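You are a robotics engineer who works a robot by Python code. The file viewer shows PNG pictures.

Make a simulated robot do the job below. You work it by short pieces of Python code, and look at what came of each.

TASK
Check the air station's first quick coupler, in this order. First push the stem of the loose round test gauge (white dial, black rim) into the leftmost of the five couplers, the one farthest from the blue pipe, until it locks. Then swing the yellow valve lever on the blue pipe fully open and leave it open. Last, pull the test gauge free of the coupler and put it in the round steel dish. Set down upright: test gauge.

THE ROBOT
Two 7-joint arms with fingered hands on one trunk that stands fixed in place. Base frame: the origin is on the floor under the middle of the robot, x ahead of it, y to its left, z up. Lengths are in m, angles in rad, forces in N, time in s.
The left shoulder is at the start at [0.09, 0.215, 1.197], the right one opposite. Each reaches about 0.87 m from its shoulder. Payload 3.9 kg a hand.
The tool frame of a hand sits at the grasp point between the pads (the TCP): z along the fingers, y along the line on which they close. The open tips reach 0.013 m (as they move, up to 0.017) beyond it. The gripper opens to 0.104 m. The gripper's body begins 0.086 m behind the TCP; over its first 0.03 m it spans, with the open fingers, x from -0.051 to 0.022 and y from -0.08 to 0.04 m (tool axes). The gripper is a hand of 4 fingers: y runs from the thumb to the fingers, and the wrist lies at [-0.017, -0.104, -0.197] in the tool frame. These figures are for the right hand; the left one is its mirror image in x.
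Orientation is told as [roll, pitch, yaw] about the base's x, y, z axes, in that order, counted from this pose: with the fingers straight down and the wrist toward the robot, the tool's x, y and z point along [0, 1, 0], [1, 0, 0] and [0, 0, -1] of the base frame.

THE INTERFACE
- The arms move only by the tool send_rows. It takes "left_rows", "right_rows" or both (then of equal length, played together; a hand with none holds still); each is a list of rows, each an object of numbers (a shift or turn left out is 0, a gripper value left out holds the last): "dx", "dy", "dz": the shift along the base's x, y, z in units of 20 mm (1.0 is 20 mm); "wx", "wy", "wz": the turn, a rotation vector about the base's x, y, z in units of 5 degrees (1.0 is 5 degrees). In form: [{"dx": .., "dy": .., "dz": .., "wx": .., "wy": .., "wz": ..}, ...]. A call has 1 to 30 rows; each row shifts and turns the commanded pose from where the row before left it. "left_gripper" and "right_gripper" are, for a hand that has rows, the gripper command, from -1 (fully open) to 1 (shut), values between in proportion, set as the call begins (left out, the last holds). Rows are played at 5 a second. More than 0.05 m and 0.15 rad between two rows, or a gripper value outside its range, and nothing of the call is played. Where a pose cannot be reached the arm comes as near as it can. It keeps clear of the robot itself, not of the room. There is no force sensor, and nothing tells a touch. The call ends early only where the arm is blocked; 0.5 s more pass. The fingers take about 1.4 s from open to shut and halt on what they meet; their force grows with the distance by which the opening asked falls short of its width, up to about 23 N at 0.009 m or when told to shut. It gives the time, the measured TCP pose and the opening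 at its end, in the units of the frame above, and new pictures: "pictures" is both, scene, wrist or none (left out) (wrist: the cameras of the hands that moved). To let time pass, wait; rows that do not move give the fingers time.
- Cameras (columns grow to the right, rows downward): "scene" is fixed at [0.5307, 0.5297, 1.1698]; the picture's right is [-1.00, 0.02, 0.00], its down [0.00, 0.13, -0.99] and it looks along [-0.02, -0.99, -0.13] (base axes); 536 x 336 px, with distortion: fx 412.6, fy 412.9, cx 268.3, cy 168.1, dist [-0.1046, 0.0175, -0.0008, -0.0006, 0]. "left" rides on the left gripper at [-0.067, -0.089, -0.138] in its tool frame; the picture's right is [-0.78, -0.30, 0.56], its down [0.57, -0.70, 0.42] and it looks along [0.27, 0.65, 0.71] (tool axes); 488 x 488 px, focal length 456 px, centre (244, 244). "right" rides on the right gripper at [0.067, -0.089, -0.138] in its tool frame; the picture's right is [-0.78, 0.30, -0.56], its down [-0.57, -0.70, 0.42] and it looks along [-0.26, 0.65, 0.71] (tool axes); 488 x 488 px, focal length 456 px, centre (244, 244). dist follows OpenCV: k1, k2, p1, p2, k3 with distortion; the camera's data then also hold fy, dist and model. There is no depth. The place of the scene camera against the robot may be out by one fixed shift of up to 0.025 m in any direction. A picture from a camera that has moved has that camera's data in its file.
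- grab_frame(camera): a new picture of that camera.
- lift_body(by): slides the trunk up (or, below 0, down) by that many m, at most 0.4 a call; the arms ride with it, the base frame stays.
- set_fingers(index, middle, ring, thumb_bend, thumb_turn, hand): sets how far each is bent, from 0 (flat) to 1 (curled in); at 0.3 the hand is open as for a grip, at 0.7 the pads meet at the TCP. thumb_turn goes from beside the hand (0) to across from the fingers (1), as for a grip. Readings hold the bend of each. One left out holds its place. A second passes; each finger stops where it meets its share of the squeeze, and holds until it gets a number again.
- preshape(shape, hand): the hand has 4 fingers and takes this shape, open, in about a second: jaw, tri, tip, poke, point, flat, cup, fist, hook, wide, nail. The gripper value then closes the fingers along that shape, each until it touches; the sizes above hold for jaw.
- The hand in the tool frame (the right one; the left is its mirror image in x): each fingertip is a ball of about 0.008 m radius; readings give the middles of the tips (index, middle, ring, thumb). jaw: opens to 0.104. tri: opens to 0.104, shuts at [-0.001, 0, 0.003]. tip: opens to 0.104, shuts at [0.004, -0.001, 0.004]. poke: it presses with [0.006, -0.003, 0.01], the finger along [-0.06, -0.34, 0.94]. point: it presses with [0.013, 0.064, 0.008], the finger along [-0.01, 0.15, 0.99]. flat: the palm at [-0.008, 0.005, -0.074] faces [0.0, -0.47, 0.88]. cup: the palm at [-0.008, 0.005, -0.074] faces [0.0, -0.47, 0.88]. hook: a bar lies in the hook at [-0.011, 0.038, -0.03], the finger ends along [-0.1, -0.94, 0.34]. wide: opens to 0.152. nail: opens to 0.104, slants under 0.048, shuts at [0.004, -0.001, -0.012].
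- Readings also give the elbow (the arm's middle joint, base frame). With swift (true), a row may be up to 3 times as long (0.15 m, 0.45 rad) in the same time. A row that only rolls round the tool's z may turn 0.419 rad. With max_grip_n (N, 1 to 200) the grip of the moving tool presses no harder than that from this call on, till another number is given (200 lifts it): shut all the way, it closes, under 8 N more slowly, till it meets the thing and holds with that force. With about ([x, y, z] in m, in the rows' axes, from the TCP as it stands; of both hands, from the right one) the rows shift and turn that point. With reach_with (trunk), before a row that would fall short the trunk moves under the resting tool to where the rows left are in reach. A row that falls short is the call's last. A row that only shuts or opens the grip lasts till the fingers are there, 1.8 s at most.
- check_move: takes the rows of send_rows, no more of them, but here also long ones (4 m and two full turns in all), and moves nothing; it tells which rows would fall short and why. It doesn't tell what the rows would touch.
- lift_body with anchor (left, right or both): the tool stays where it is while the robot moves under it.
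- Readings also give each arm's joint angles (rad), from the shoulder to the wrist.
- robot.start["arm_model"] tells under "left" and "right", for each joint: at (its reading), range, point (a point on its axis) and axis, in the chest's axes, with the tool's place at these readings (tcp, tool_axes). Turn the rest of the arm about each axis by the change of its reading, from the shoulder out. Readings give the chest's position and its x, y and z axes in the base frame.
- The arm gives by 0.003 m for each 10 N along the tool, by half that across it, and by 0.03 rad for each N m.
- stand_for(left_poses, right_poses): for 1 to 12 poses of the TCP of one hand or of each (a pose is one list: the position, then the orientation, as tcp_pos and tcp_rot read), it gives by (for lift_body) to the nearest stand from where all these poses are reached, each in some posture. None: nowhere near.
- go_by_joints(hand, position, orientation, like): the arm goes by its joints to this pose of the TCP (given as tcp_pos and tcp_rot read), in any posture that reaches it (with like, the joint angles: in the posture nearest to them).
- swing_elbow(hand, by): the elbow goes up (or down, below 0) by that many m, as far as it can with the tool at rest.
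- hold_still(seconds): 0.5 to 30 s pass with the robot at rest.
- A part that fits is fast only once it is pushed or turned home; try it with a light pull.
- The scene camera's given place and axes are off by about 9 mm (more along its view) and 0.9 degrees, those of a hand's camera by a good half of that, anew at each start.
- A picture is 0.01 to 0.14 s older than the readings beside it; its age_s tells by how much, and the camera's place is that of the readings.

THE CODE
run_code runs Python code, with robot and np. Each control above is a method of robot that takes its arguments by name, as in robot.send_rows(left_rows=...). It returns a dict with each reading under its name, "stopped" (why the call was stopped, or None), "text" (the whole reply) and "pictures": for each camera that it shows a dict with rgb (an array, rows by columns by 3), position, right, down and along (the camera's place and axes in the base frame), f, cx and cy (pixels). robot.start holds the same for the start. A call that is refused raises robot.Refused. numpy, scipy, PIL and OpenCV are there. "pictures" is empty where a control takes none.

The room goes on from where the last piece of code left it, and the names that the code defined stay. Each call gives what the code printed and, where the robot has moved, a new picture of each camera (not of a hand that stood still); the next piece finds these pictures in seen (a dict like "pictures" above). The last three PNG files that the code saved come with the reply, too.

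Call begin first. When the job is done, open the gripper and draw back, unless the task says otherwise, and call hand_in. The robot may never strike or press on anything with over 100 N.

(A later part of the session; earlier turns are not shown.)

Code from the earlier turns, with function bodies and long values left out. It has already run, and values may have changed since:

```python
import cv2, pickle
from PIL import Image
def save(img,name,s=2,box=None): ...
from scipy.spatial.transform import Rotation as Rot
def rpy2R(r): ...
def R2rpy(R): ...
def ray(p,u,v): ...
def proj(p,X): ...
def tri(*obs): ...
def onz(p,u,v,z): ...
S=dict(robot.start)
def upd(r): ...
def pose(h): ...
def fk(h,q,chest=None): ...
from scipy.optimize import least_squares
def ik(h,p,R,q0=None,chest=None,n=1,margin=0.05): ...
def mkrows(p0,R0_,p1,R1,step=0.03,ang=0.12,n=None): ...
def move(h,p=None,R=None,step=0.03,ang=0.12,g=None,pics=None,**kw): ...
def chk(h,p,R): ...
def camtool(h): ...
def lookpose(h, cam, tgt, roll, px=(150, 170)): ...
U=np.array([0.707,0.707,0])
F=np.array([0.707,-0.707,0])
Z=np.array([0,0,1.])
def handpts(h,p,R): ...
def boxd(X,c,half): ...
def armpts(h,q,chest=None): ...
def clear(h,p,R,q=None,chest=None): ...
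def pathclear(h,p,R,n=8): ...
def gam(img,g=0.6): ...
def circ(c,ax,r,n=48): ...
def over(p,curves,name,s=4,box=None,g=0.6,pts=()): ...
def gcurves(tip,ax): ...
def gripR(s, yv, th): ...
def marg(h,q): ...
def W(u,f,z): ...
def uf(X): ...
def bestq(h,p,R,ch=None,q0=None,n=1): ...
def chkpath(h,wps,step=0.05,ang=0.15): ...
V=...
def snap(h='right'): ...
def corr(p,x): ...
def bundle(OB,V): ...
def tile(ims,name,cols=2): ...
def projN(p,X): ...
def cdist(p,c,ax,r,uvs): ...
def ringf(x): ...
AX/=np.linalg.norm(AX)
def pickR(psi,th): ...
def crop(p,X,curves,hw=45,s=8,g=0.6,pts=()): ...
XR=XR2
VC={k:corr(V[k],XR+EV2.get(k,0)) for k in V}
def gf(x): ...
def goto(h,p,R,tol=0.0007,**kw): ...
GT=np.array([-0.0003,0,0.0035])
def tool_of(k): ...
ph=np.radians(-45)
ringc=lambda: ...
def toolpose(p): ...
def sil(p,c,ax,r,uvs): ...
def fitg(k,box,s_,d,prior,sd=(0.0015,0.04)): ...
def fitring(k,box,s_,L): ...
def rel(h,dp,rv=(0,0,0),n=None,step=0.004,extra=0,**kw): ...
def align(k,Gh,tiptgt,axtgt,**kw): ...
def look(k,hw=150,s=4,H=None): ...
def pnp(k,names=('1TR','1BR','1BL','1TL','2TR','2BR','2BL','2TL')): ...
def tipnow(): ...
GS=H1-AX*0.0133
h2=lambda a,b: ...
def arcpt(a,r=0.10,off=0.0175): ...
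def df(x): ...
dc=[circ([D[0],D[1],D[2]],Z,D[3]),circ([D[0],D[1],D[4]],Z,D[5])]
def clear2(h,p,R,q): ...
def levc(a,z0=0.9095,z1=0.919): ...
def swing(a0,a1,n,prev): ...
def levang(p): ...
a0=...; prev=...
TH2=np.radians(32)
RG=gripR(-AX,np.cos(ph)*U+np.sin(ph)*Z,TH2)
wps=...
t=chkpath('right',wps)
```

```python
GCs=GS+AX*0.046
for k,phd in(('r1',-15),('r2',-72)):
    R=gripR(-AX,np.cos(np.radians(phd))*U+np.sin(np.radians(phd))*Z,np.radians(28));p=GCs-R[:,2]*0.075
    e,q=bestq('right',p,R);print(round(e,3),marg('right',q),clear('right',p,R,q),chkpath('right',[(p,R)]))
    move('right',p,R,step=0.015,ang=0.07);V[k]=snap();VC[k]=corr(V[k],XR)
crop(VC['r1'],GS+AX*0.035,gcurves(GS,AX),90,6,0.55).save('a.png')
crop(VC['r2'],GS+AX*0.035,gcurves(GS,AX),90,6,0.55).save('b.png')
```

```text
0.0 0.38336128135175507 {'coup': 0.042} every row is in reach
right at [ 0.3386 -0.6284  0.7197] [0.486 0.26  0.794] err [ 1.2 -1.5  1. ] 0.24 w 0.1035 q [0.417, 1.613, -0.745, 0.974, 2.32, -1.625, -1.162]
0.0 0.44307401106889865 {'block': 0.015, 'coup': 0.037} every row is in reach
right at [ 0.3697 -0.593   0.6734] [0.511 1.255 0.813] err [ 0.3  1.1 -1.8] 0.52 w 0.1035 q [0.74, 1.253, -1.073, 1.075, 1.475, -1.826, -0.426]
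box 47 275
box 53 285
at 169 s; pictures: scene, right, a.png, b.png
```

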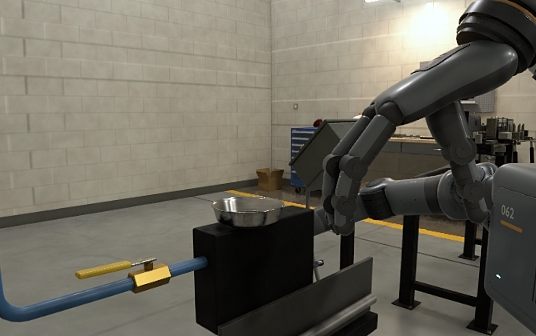

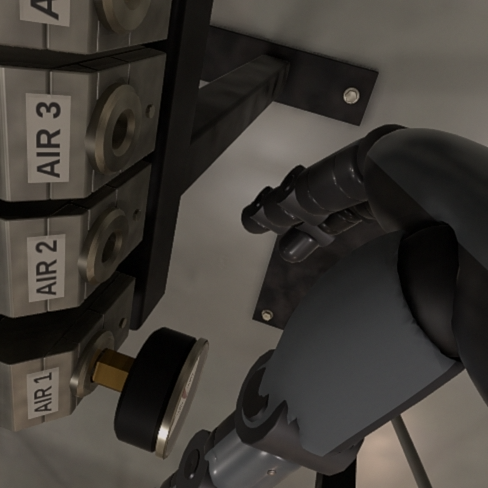

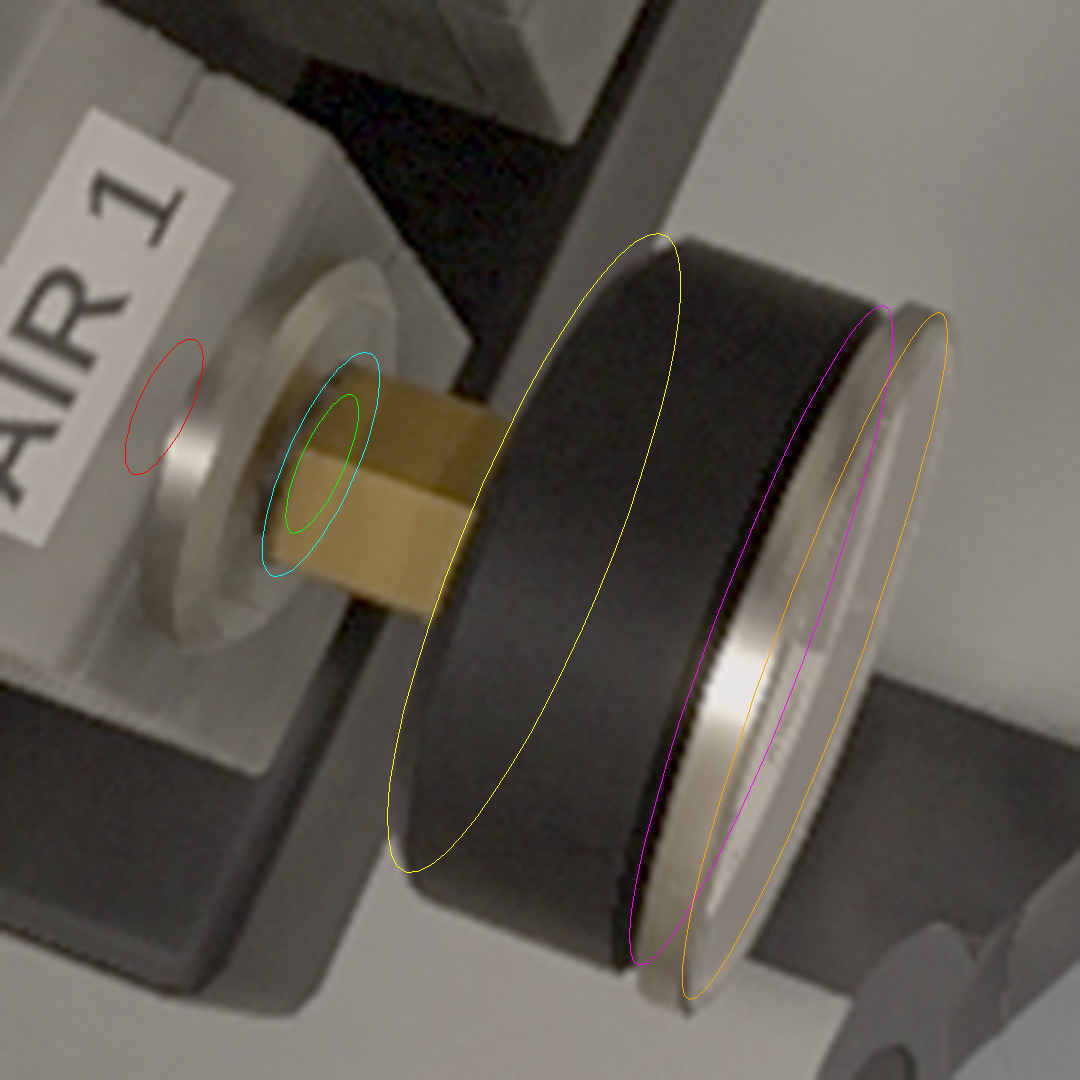

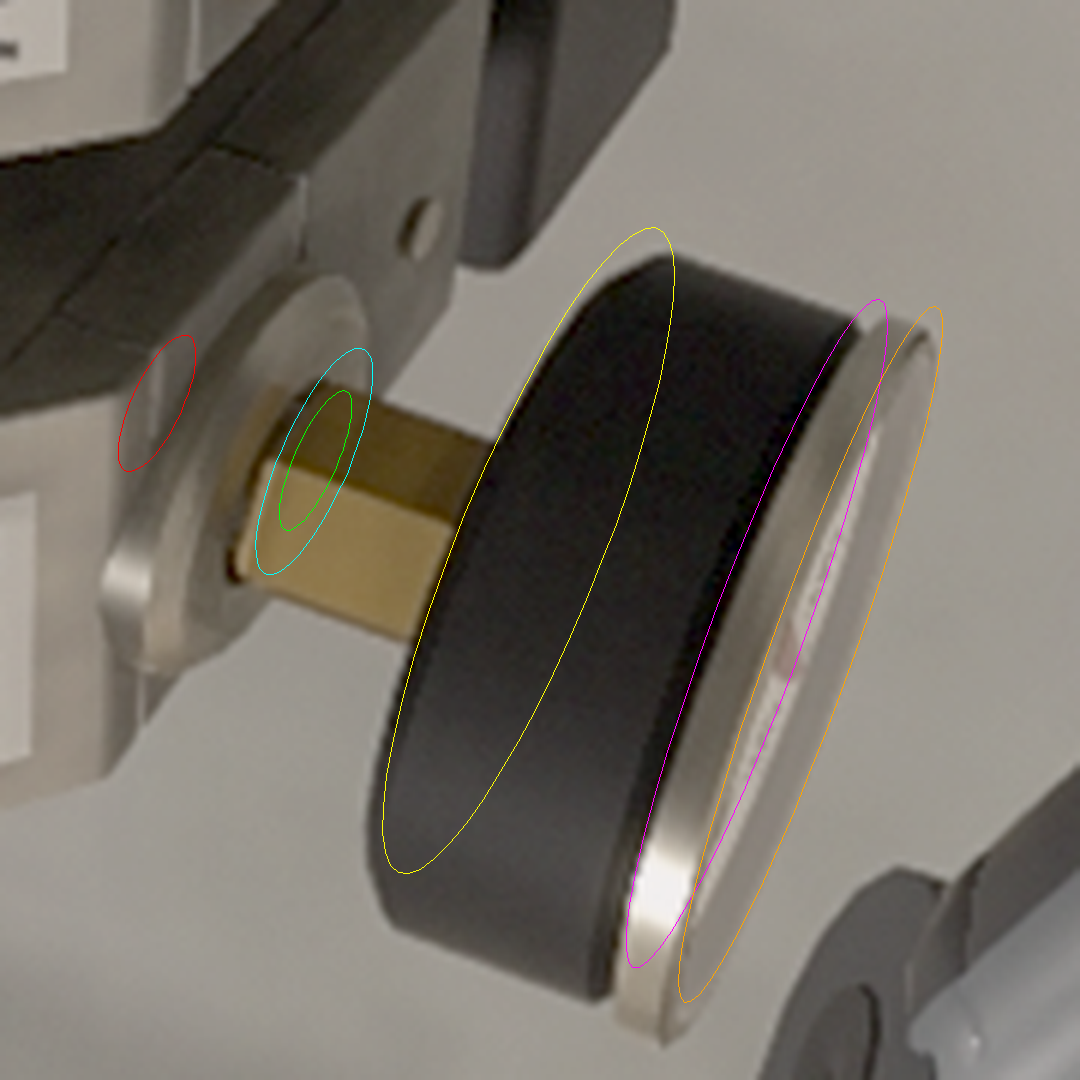

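```python
move('right',GCs-RG[:,2]*0.06,RG,step=0.015,ang=0.07)
GE2={'r0':((43,268),{'case':[(715,283),(880,338),(490,888),(670,950)],'cb':[(690,290),(630,345),(540,478),(478,640),(455,780),(465,860)],'ct':[(895,342),(820,450),(740,610),(690,800),(675,930)],'bz':[(965,365),(965,470),(915,660),(850,830),(770,965)]}),
'r1':((47,275),{'case':[(690,238),(885,310),(430,905),(620,972)],'cb':[(660,250),(600,300),(500,440),(435,620),(400,780),(400,860)],'ct':[(900,310),(820,420),(730,600),(665,800),(637,950)],'bz':[(952,340),(935,470),(875,675),(800,850),(720,990)]}),
'r2':((53,285),{'case':[(680,255),(855,320),(400,930),(595,1002)],'cb':[(650,255),(580,310),(495,440),(415,635),(370,800),(372,890)],'ct':[(870,325),(800,420),(705,620),(640,820),(612,980)],'bz':[(937,355),(925,470),(860,680),(780,870),(700,1010)]})}
def gf2(x):
    ax=AX+x[2]*U+x[3]*Z;ax/=np.linalg.norm(ax);c=GCs+x[0]*U+x[1]*Z;r=[]
    for k,(b,d) in GE2.items():
        for n,pts in d.items():
            uv=np.array(pts)/6+b-0.5
            if n=='case':r.append(sil(VC[k],c,ax,x[4],uv))
            else:
                j={'cb':5,'ct':7,'bz':9}[n];r.append(cdist(VC[k],c+ax*x[j],ax,x[j+1],uv))
    return np.concatenate(r)
s=least_squares(gf2,[0,0,0,0,0.028,-0.011,0.027,0.009,0.028,0.014,0.029],x_scale=0.001,loss='soft_l1');print(s.x,np.sqrt(np.mean(s.fun**2)));X2=s.x
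V['r3']=snap();VC['r3']=corr(V['r3'],XR)
c=GCs+X2[0]*U+X2[1]*Z;axs=AX+X2[2]*U+X2[3]*Z;axs/=np.linalg.norm(axs)
crop(VC['r3'],c,[circ(c+axs*X2[j],axs,X2[j+1]) for j in(5,7,9)]+ringc(),100,5,0.55).save('a.png')
```

```text
right at [ 0.3476 -0.6115  0.6906] [0.557 0.791 0.798] err [-0.5 -0.4 -0.1] 0.33 w 0.1035 q [0.578, 1.484, -0.88, 1.131, 1.85, -1.672, -0.689]
[-0.0006  0.0022  0.0075  0.0024  0.0278 -0.0102  0.0264  0.0103  0.0278  0.0158  0.0269] 1.2341606694098297
box 70 273
at 172 s; pictures: scene, right, a.png
```

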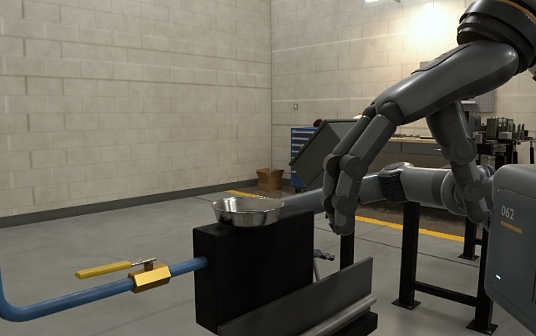

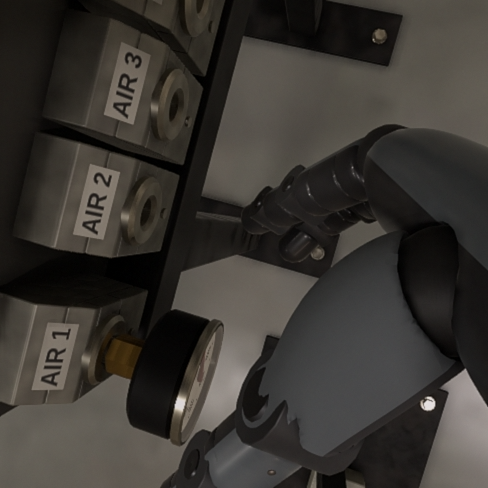

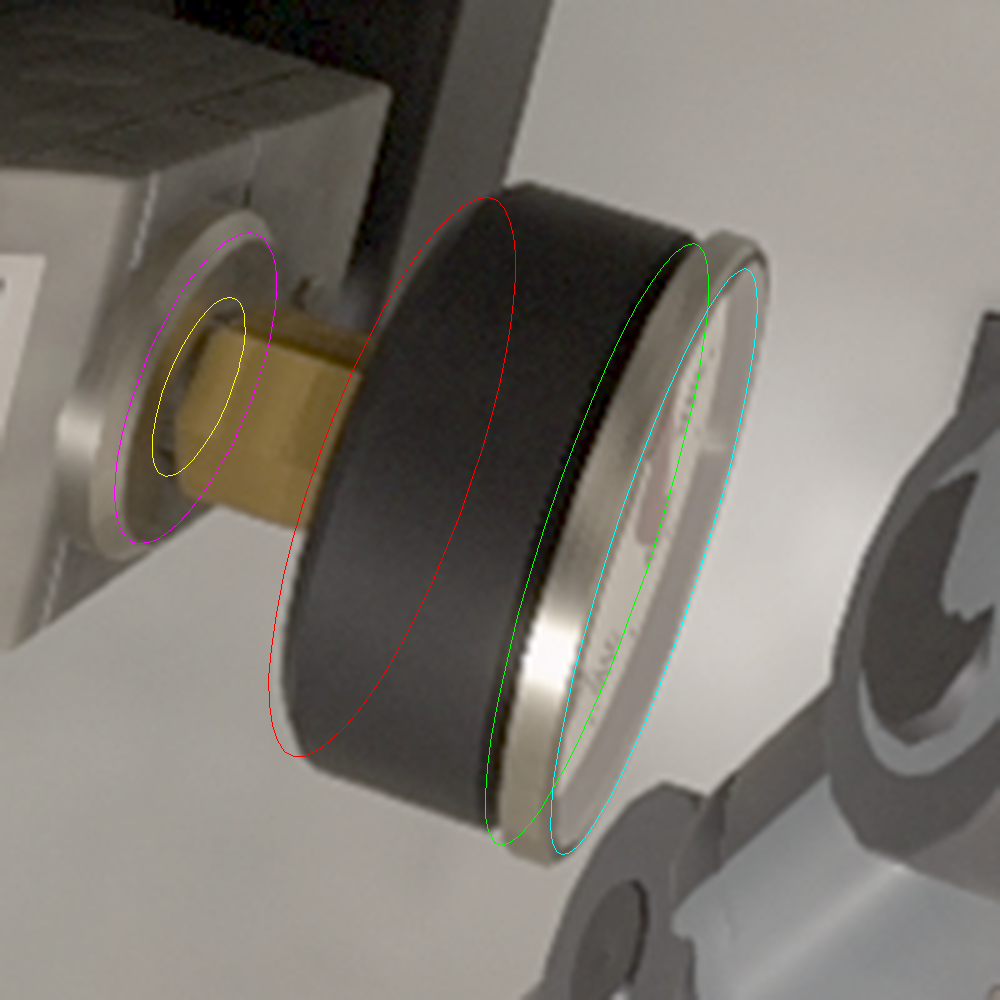

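```python
pg2=c+AX*0.0005-RG@GT-Z*0.0005;print(pg2)
move('right',pg2-RG[:,2]*0.025,RG,step=0.008)
move('right',pg2,RG,step=0.005)
upd(robot.send_rows(right_rows=[{}]*4,right_gripper=-0.25));print(pose('right')[0]-pg2,S['right_width'])
V['r4']=snap();VC['r4']=corr(V['r4'],XR)
Image.fromarray(gam(V['r4']['rgb'],0.45)[215:455,95:335]).resize((960,960),Image.BICUBIC).save('a.png')
```

```text
[ 0.3028 -0.6149  0.6586]
right at [ 0.3221 -0.6127  0.6736] [0.556 0.78  0.799] err [-0.7  0.7  0. ] 0.38 w 0.1035 q [0.485, 1.538, -0.874, 1.201, 1.901, -1.597, -0.709]
right at [ 0.3034 -0.6156  0.6572] [0.569 0.787 0.798] err [ 0.6 -0.7 -1.4] 0.58 w 0.1035 q [0.468, 1.562, -0.941, 1.22, 1.941, -1.538, -0.728]
[ 0.0008 -0.0007 -0.0013] 0.0659
at 177 s; pictures: scene, right, a.png
```

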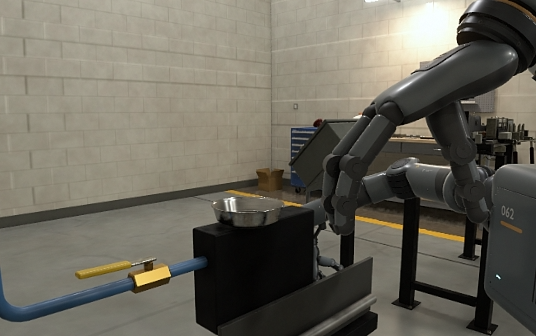

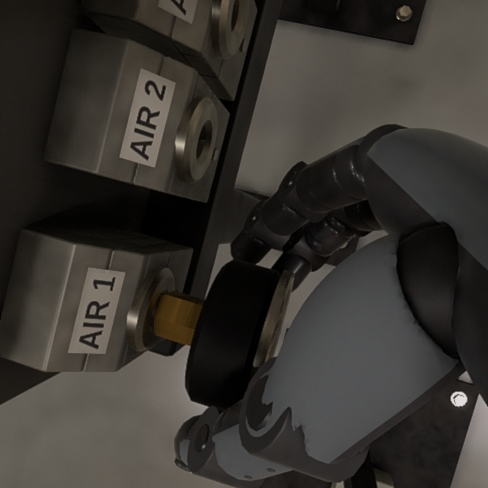

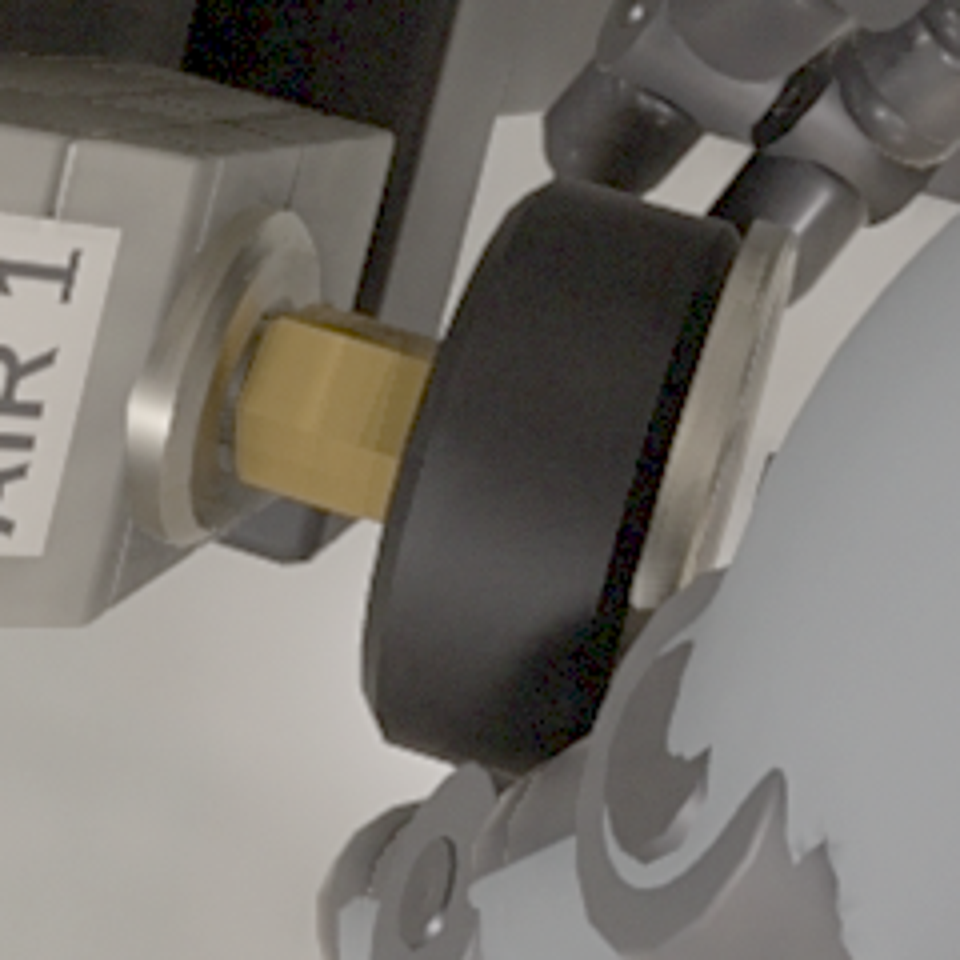

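```python
rel('right',-AX*0.0016,n=1,extra=1)
upd(robot.send_rows(right_rows=[{}]*8,right_gripper=1,max_grip_n=4));print(S['right_width'],S['right_fingertips'])
upd(robot.send_rows(right_rows=[{}]*5,right_gripper=1,max_grip_n=200));print(S['right_width'],S['right_fingertips'],S['right_tcp_rot'])
print(tipnow());ims=[V['tmp']['rgb']]
for i in range(3):
    rel('right',AX*0.003,n=2,extra=1);print(i,tipnow().round(1),S['right_fingertips'],S['right_tcp_rot']);ims.append(V['tmp']['rgb'])
tile([Image.fromarray(gam(im,0.5)[235:435,110:310]).resize((600,600),Image.BICUBIC) for im in ims],'a.png')
```

```text
0.051 [[0.0101, 0.0336, 0.0041], [-0.0114, 0.0314, 0.0036], [-0.0307, -0.0055, -0.0599], [0.0, -0.0352, 0.0029]]
0.045 [[0.0102, 0.0329, 0.0039], [-0.011, 0.0298, 0.0036], [-0.0289, -0.0037, -0.0634], [-0.0001, -0.0331, 0.0026]] [0.569, 0.788, 0.798]
[ -0.0662 -13.5719   0.3467]
0 [ -0.8 -11.6   0.3] [[0.0102, 0.0329, 0.0039], [-0.011, 0.0298, 0.0036], [-0.0289, -0.0037, -0.0634], [0.0003, -0.034, 0.0032]] [0.575, 0.788, 0.803]
1 [ -2.  -12.3   0.7] [[0.0102, 0.0329, 0.0039], [-0.011, 0.0298, 0.0036], [-0.0289, -0.0037, -0.0634], [0.0008, -0.0339, 0.0027]] [0.579, 0.784, 0.808]
2 [ -1.8 -11.3  -0.6] [[0.0102, 0.0329, 0.0039], [-0.011, 0.0298, 0.0036], [-0.0289, -0.0037, -0.0634], [0.0017, -0.0346, 0.0027]] [0.578, 0.785, 0.809]
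at 183 s; pictures: scene, right, a.png
```

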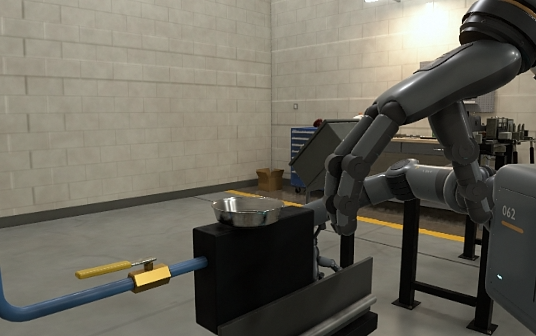

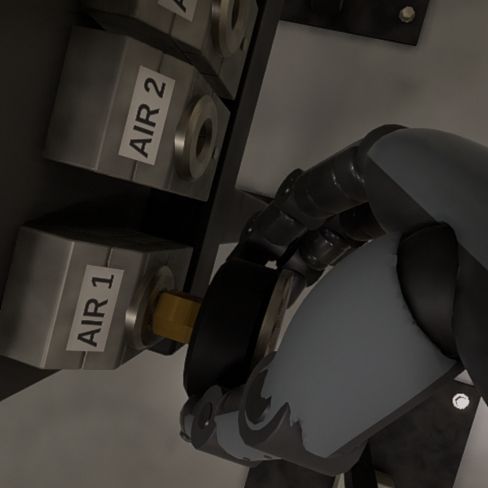

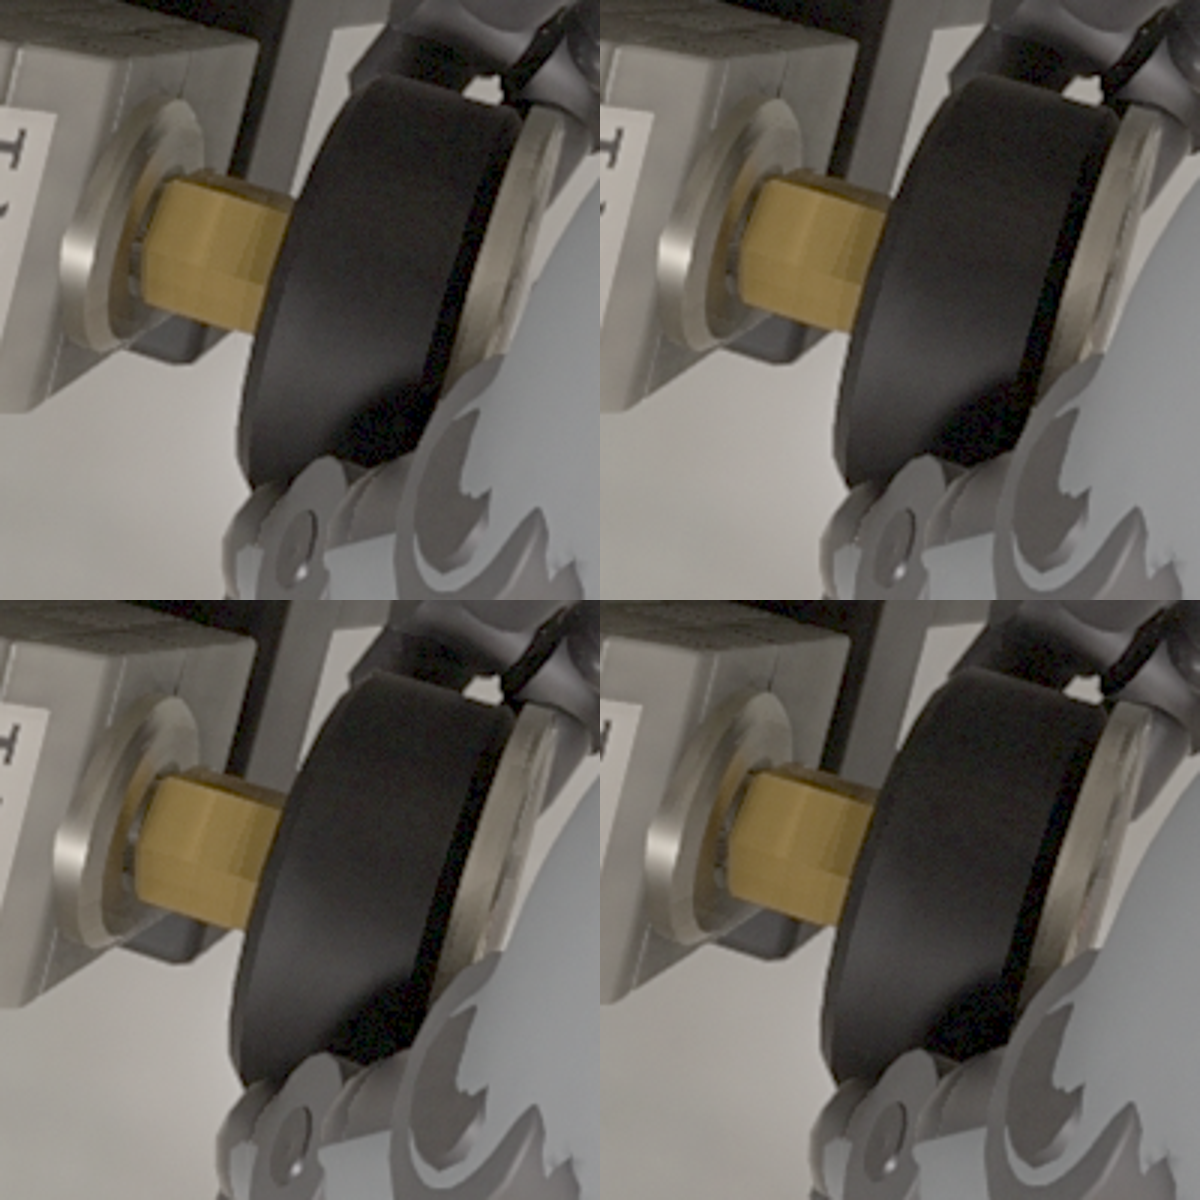

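```python
ims=[]
for i in range(4):
    rel('right',AX*0.003,n=2,extra=1);t=tipnow();print(i,t.round(1),S['right_fingertips'],S['right_tcp_rot'],S['chest position']);ims.append(V['tmp']['rgb'])
    if t[1]>-7:break
tile([Image.fromarray(gam(im,0.5)[235:435,110:310]).resize((600,600),Image.BICUBIC) for im in ims],'a.png')
```

```text
0 [-2.5 -0.  -0.5] [[0.0102, 0.0311, 0.0041], [-0.011, 0.0298, 0.0036], [-0.0289, -0.0037, -0.0634], [-0.0011, -0.0327, 0.0032]] [0.558, 0.791, 0.791] [-0.0004, -0.0001, 1.0009]
at 184 s; pictures: scene, right, a.png
```

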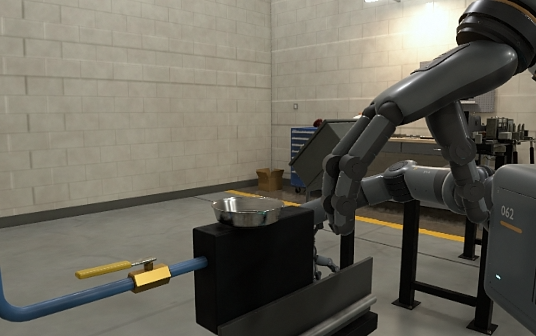

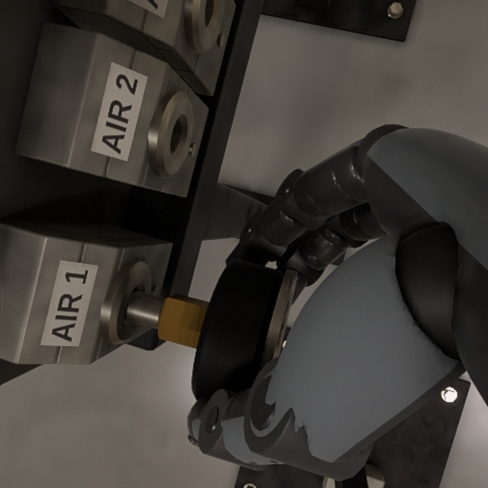

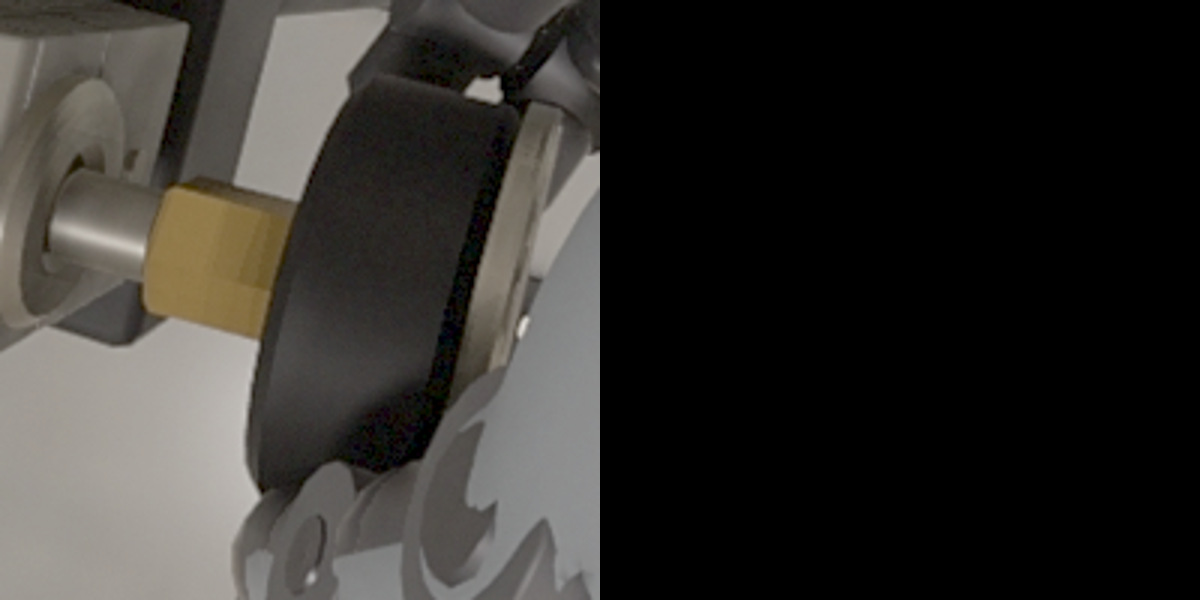

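```python
rel('right',AX*0.028,step=0.004)
upd(robot.lift_body(by=0.17));print(pose('right')[0],S['right_joint angles'],S['right_fingertips'])
RD=pickR(np.radians(28),np.radians(32))
p0,Ra=pose('right')
R_2=Rot.from_rotvec(0.55*Rot.from_matrix(Ra@RD.T).as_rotvec()).as_matrix()@RD
wps=[(np.array([0.34,-0.58,0.98]),R_2),(np.array([0.39,-0.46,1.07]),RD),(np.array([0.549,-0.285,1.065]),RD)]
print(chkpath('right',wps))
```

```text
[ 0.3297 -0.6412  0.8281] [0.59, 1.393, -0.935, 0.927, 1.822, -1.641, -0.826] [[0.0102, 0.0311, 0.0041], [-0.011, 0.0298, 0.0036], [-0.0289, -0.0037, -0.0634], [0.0014, -0.0346, 0.0027]]
every row is in reach
at 189 s; pictures: scene, right, left
```

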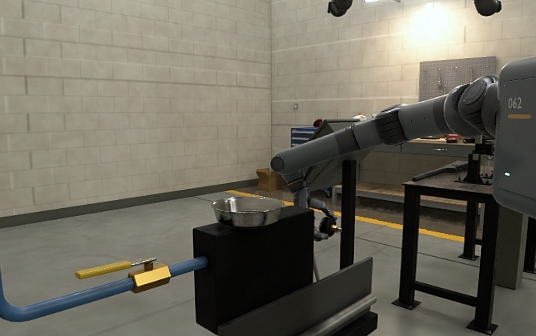

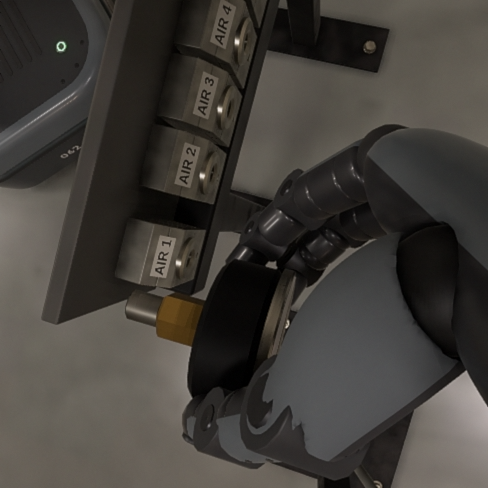

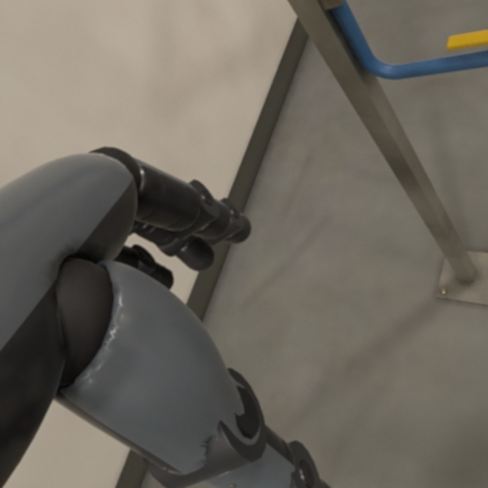

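```python
for a,b in wps:
    move('right',a,b,step=0.025,ang=0.09)
V['s0']=snap();VC['s0']=corr(V['s0'],XR);print(S['right_fingertips'],S['right_elbow'])
Image.fromarray(gam(V['s0']['rgb'],0.45)[255:415,115:305]).resize((190*7,160*7),Image.BICUBIC).save('a.png')
```

```text
right at [ 0.3425 -0.5814  0.9809] [-0.057  0.182  1.224] err [ 2.5 -1.4  0.9] 0.32 w 0.0437 q [0.445, 2.243, -0.939, 1.674, 2.714, -1.183, -1.796]
right at [ 0.3892 -0.4575  1.0701] [-1.016  0.     2.057] err [-0.8  2.5  0.1] 0.26 w 0.0437 q [1.958, 2.4, -1.986, 1.799, 2.787, -1.494, -2.697]
right at [ 0.5228 -0.3122  1.0666] [-1.008  0.004  2.057] err [-26.2 -27.2   1.6] 0.37 w 0.0437 q [2.381, 1.976, -2.428, 1.881, 2.882, -1.005, -2.602]
[[0.0102, 0.0311, 0.0041], [-0.011, 0.0298, 0.0036], [-0.0289, -0.0037, -0.0634], [-0.0003, -0.0341, 0.003]] [0.095, -0.4959, 1.2654]
at 199 s; pictures: scene, right, a.png
```

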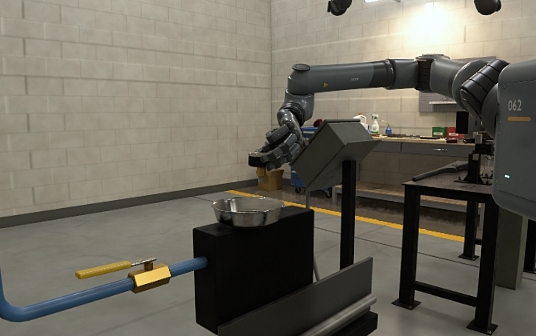

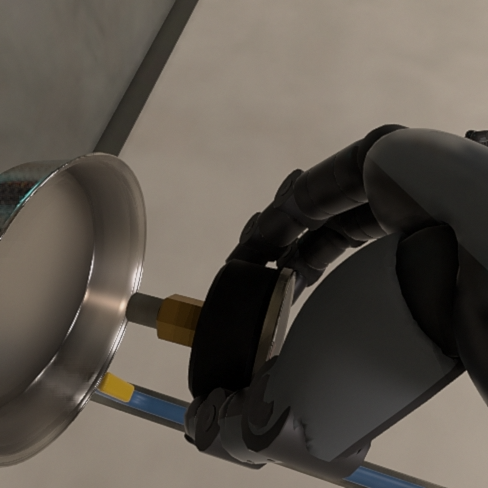

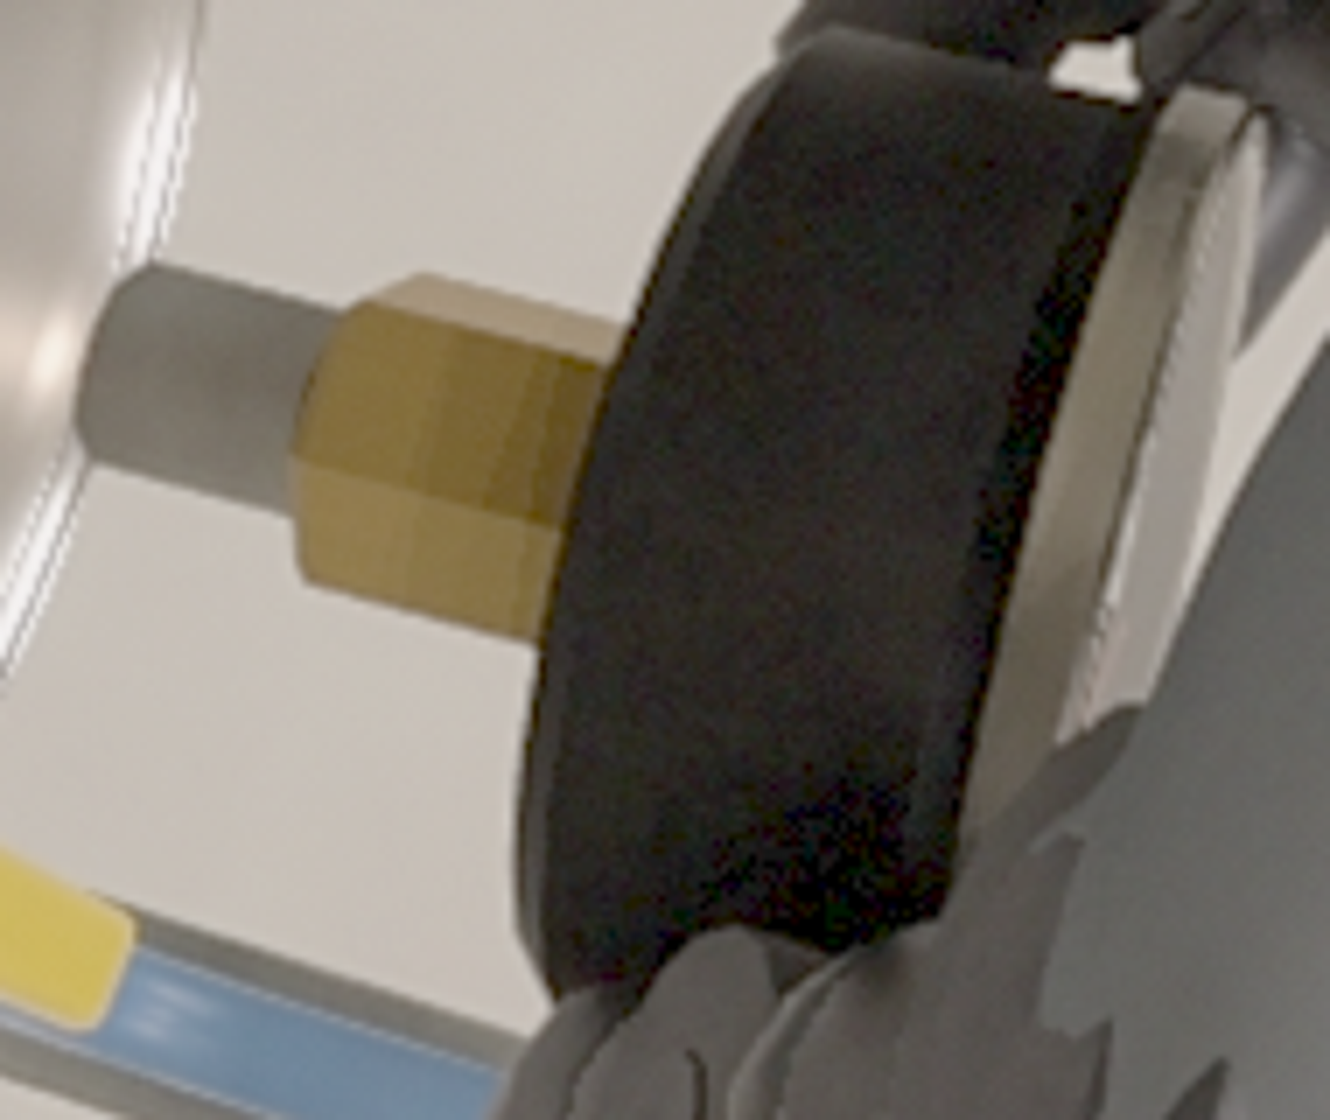

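```python
upd(robot.swing_elbow(hand='right',by=-0.12));print(S['right_joint angles'],S['right_elbow'],pose('right')[0])
upd(robot.swing_elbow(hand='right',by=-0.08));print(S['right_joint angles'],S['right_elbow'],pose('right')[0])
```

```text
[2.398, 1.974, -2.445, 1.881, 2.882, -1.004, -2.602] [0.095, -0.4959, 1.2654] [ 0.5232 -0.3116  1.0645]
[2.398, 1.974, -2.445, 1.881, 2.882, -1.004, -2.602] [0.095, -0.4959, 1.2654] [ 0.5232 -0.3117  1.0645]
at 200 s; pictures: scene
```

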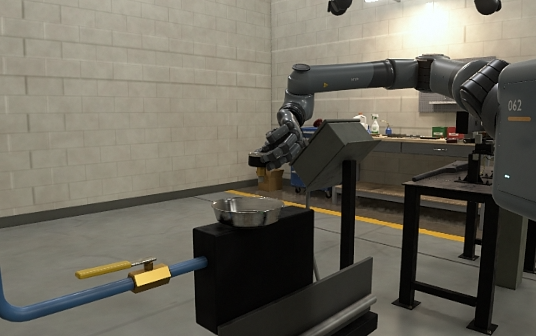

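```python
p,R=pose('right');q0=np.array(S['right_joint angles'])
for tgt in(p,p+[0,0,0.02]):
  for seed in([0.1,1.1,0.1,1.87,2.1,-1.3,-2.2],):
    e,q1=bestq('right',tgt,R,None,seed);print(e,q1)
    for t in np.linspace(0,1,9):
        a,b,J=fk('right',q0+(q1-q0)*t);print(round(t,2),(a-p).round(3),round(np.degrees(Rot.from_matrix(b@R.T).magnitude())),J[3].round(2))
```

```text
6.764452918182871e-06 [ 0.0239  1.173   0.3822  1.9615  2.1827 -1.3191 -2.0394]
0.0 [-0.001  0.001  0.   ] 0 [ 0.09 -0.5   1.26]
0.12 [0.005 0.016 0.004] 10 [ 0.12 -0.49  1.28]
0.25 [ 0.01   0.048 -0.001] 18 [ 0.15 -0.49  1.28]
0.38 [ 0.011  0.088 -0.01 ] 25 [ 0.18 -0.48  1.27]
0.5 [ 0.009  0.124 -0.016] 28 [ 0.2  -0.48  1.24]
0.62 [ 0.007  0.144 -0.014] 27 [ 0.2  -0.49  1.19]
0.75 [ 0.009  0.134 -0.006] 22 [ 0.19 -0.49  1.15]
0.88 [0.011 0.086 0.   ] 13 [ 0.15 -0.49  1.1 ]
1.0 [ 0. -0. -0.] 0 [ 0.1  -0.49  1.07]
6.374847415989545e-06 [ 0.0532  1.1911  0.401   1.9567  2.1984 -1.3362 -2.0025]
0.0 [-0.001  0.001  0.   ] 0 [ 0.09 -0.5   1.26]
0.12 [0.005 0.016 0.007] 10 [ 0.12 -0.49  1.28]
0.25 [0.011 0.048 0.005] 18 [ 0.14 -0.49  1.28]
0.38 [ 0.012  0.088 -0.001] 24 [ 0.17 -0.48  1.27]
0.5 [ 0.01   0.123 -0.005] 27 [ 0.19 -0.48  1.24]
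0.62 [ 0.008  0.142 -0.001] 27 [ 0.2  -0.49  1.2 ]
0.75 [0.01  0.132 0.009] 22 [ 0.19 -0.49  1.15]
0.88 [0.011 0.085 0.018] 13 [ 0.16 -0.5   1.11]
1.0 [ 0.   -0.    0.02] 0 [ 0.11 -0.5   1.07]
at 200 s; pictures: none, as the robot has not moved
```

```python
upd(robot.lift_body(by=0.08))
p,R=pose('right');e,q1=bestq('right',p,RD,None,[0.1,1.1,0.1,1.87,2.1,-1.3,-2.2]);print(p,q1)
r=upd(robot.go_by_joints(hand='right',position=[float(v) for v in p],orientation=[float(v) for v in R2rpy(RD)],like=[float(v) for v in q1]))
print(pose('right')[0],S['right_tcp_rot'],S['right_joint angles'],S['right_elbow'],S['right_fingertips'],S['chest position'])
```

```text
[ 0.5235 -0.312   1.1438] [ 0.0201  1.165   0.3839  1.959   2.1837 -1.3225 -2.0476]
Traceback (most recent call last):
  File "code81", line 4, in <module>
    r=upd(robot.go_by_joints(hand='right',position=[float(v) for v in p],orientation=[float(v) for v in R2rpy(RD)],like=[float(v) for v in q1]))
          ~~~~~~~~~~~~~~~~~~^^^^^^^^^^^^^^^^^^^^^^^^^^^^^^^^^^^^^^^^^^^^^^^^^^^^^^^^^^^^^^^^^^^^^^^^^^^^^^^^^^^^^^^^^^^^^^^^^^^^^^^^^^^^^^^^^^^
Refused: it found no way there; nothing moved
at 201 s; pictures: scene, right, left
```

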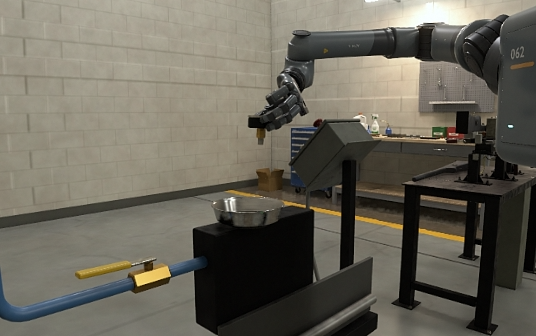

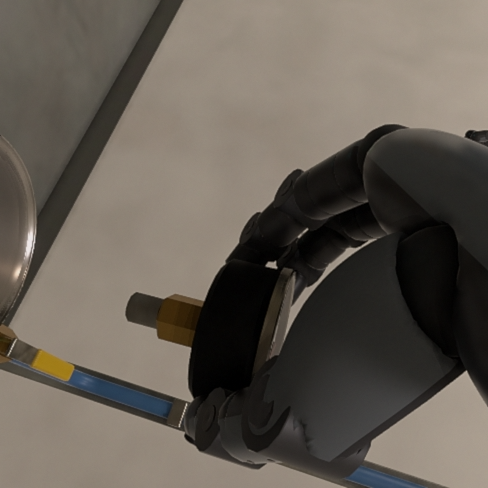

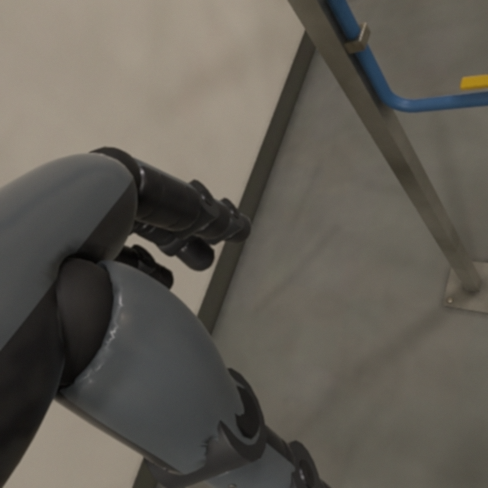

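```python
q=np.array(S['right_joint angles']);q2=q.copy();q2[4]-=0.35;q2[6]+=0.2;q2[2]+=0.12;q2[0]-=0.1
a,b,_=fk('right',q2);a0,b0,_=fk('right',q);p,R=pose('right');pt_=p+a-a0;Rt_=b@b0.T@R;print(pt_-p,np.degrees(R2rpy(Rt_)),chkpath('right',[(pt_,Rt_)]))
move('right',pt_,Rt_,step=0.015,ang=0.06)
r=upd(robot.swing_elbow(hand='right',by=-0.15));print(r['text'][:300]);print(S['right_joint angles'],S['right_elbow'],pose('right')[0])
```

```text
[ 0.0101 -0.0665 -0.0238] [-47.8402  13.3235 114.0301] every row is in reach
right at [ 0.5352 -0.3789  1.1218] [-0.836  0.241  1.983] err [ 1.6 -0.4  1.8] 0.63 w 0.0437 q [2.337, 1.979, -2.368, 1.885, 2.512, -0.993, -2.393]
time: 203.0
left_tcp_pos: [0.397, 0.2191, 1.3296]
left_tcp_rot: [0.001, 0.001, 0.001]
left_width: 0.1034
left_shape: jaw
left_bend: [0.3, 0.3, 0.3, 0.3, 0.98]
left_fingertips: [[-0.0118, 0.0598, 0.0035], [0.0108, 0.0597, 0.0045], [0.0348, 0.0601, -0.0002], [0.0004, -0.0601, 0.0011]]
left_joint angle
[2.339, 1.979, -2.368, 1.887, 2.51, -0.991, -2.391] [0.0913, -0.4989, 1.3497] [ 0.5351 -0.3784  1.1218]
at 203 s; pictures: scene, right
```

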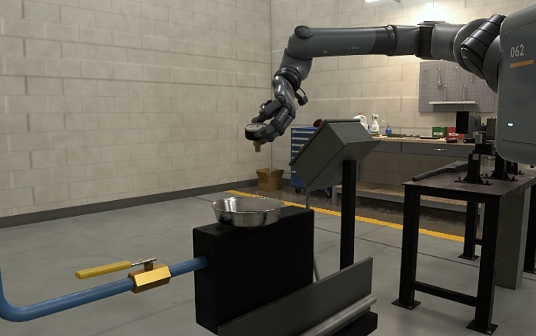

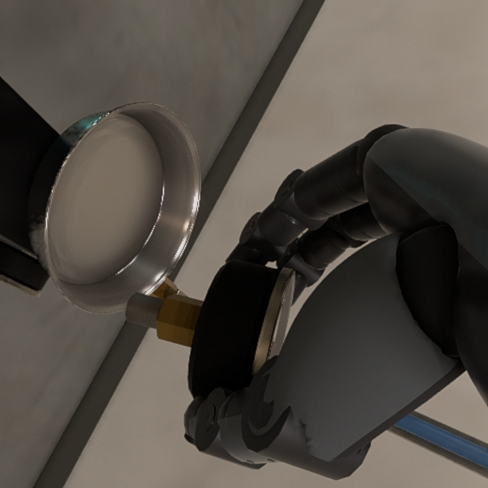

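```python
print(r['text'][-400:])
p=np.array([0.53,-0.32,1.14]);e,q1=bestq('right',p,RD,None,[0.1,1.1,0.1,1.87,2.1,-1.3,-2.2]);q0=np.array(S['right_joint angles'])
print([fk('right',q0+(q1-q0)*t)[0].round(2).tolist() for t in np.linspace(0,1,6)])
try:
    r=upd(robot.go_by_joints(hand='right',position=[float(v) for v in p],orientation=[float(v) for v in R2rpy(RD)],like=[float(v) for v in q1]))
    print(pose('right')[0],S['right_tcp_rot'],S['right_joint angles'],S['right_elbow'],S['right_fingertips'],S['chest position'])
except robot.Refused as ex:print('refused',ex)
```

```text
], [-0.0289, -0.0037, -0.0634], [-0.0003, -0.0341, 0.003]]
right_joint angles: [2.339, 1.979, -2.368, 1.887, 2.51, -0.991, -2.391]
right_elbow: [0.0913, -0.4989, 1.3497]
right hand out of reach, approached as far as the arm can: row 1
trunk travel left (down, up): [-0.703, 0.237]
chest position: [0.0012, -0.0007, 1.2502]
chest axes: [[1.0, 0.0, -0.0002], [0.0, 1.0, 0.0002], [0.0002, -0.0002, 1.0]]
[[0.53, -0.38, 1.12], [0.55, -0.34, 1.14], [0.56, -0.26, 1.13], [0.56, -0.2, 1.13], [0.55, -0.21, 1.14], [0.53, -0.32, 1.14]]
[ 0.5299 -0.3202  1.1395] [-1.014, 0.001, 2.06] [0.005, 1.265, 0.335, 1.908, 2.276, -1.265, -2.128] [0.0987, -0.4995, 1.1727] [[0.0102, 0.0311, 0.0041], [-0.011, 0.0298, 0.0036], [-0.0289, -0.0037, -0.0634], [-0.0003, -0.0341, 0.003]] [0.0003, -0.0001, 1.2479]
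at 208 s; pictures: scene, right
```

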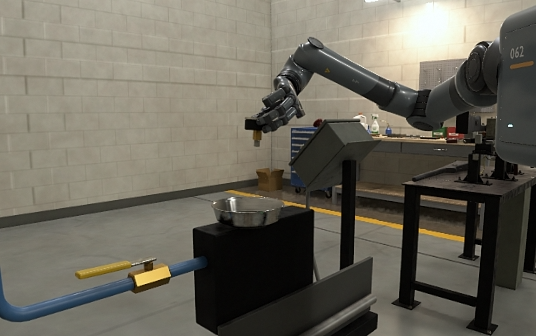

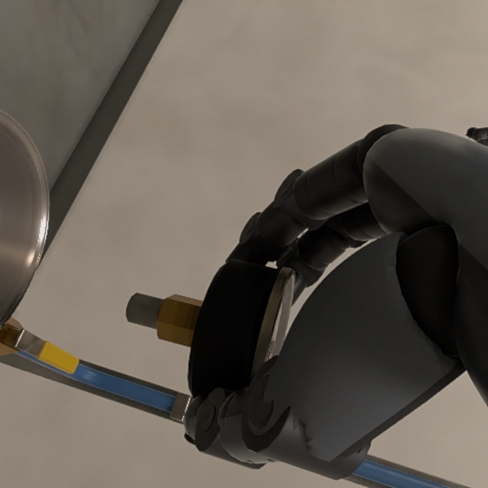

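```python
move('right',[0.549,-0.285,1.07],RD,step=0.015)
V['s1']=snap();VC['s1']=corr(V['s1'],XR)
Image.fromarray(gam(V['s1']['rgb'],0.45)[250:410,115:305]).resize((190*7,160*7),Image.BICUBIC).save('a.png')
Image.fromarray(gam(V['r4']['rgb'],0.45)[250:410,115:305]).resize((190*7,160*7),Image.BICUBIC).save('b.png')
```

```text
right at [ 0.5496 -0.285   1.0706] [-1.015  0.     2.059] err [0.6 0.  0.6] 0.16 w 0.0437 q [0.063, 1.168, 0.131, 1.92, 2.143, -1.157, -2.18]
at 210 s; pictures: scene, right, a.png, b.png
```

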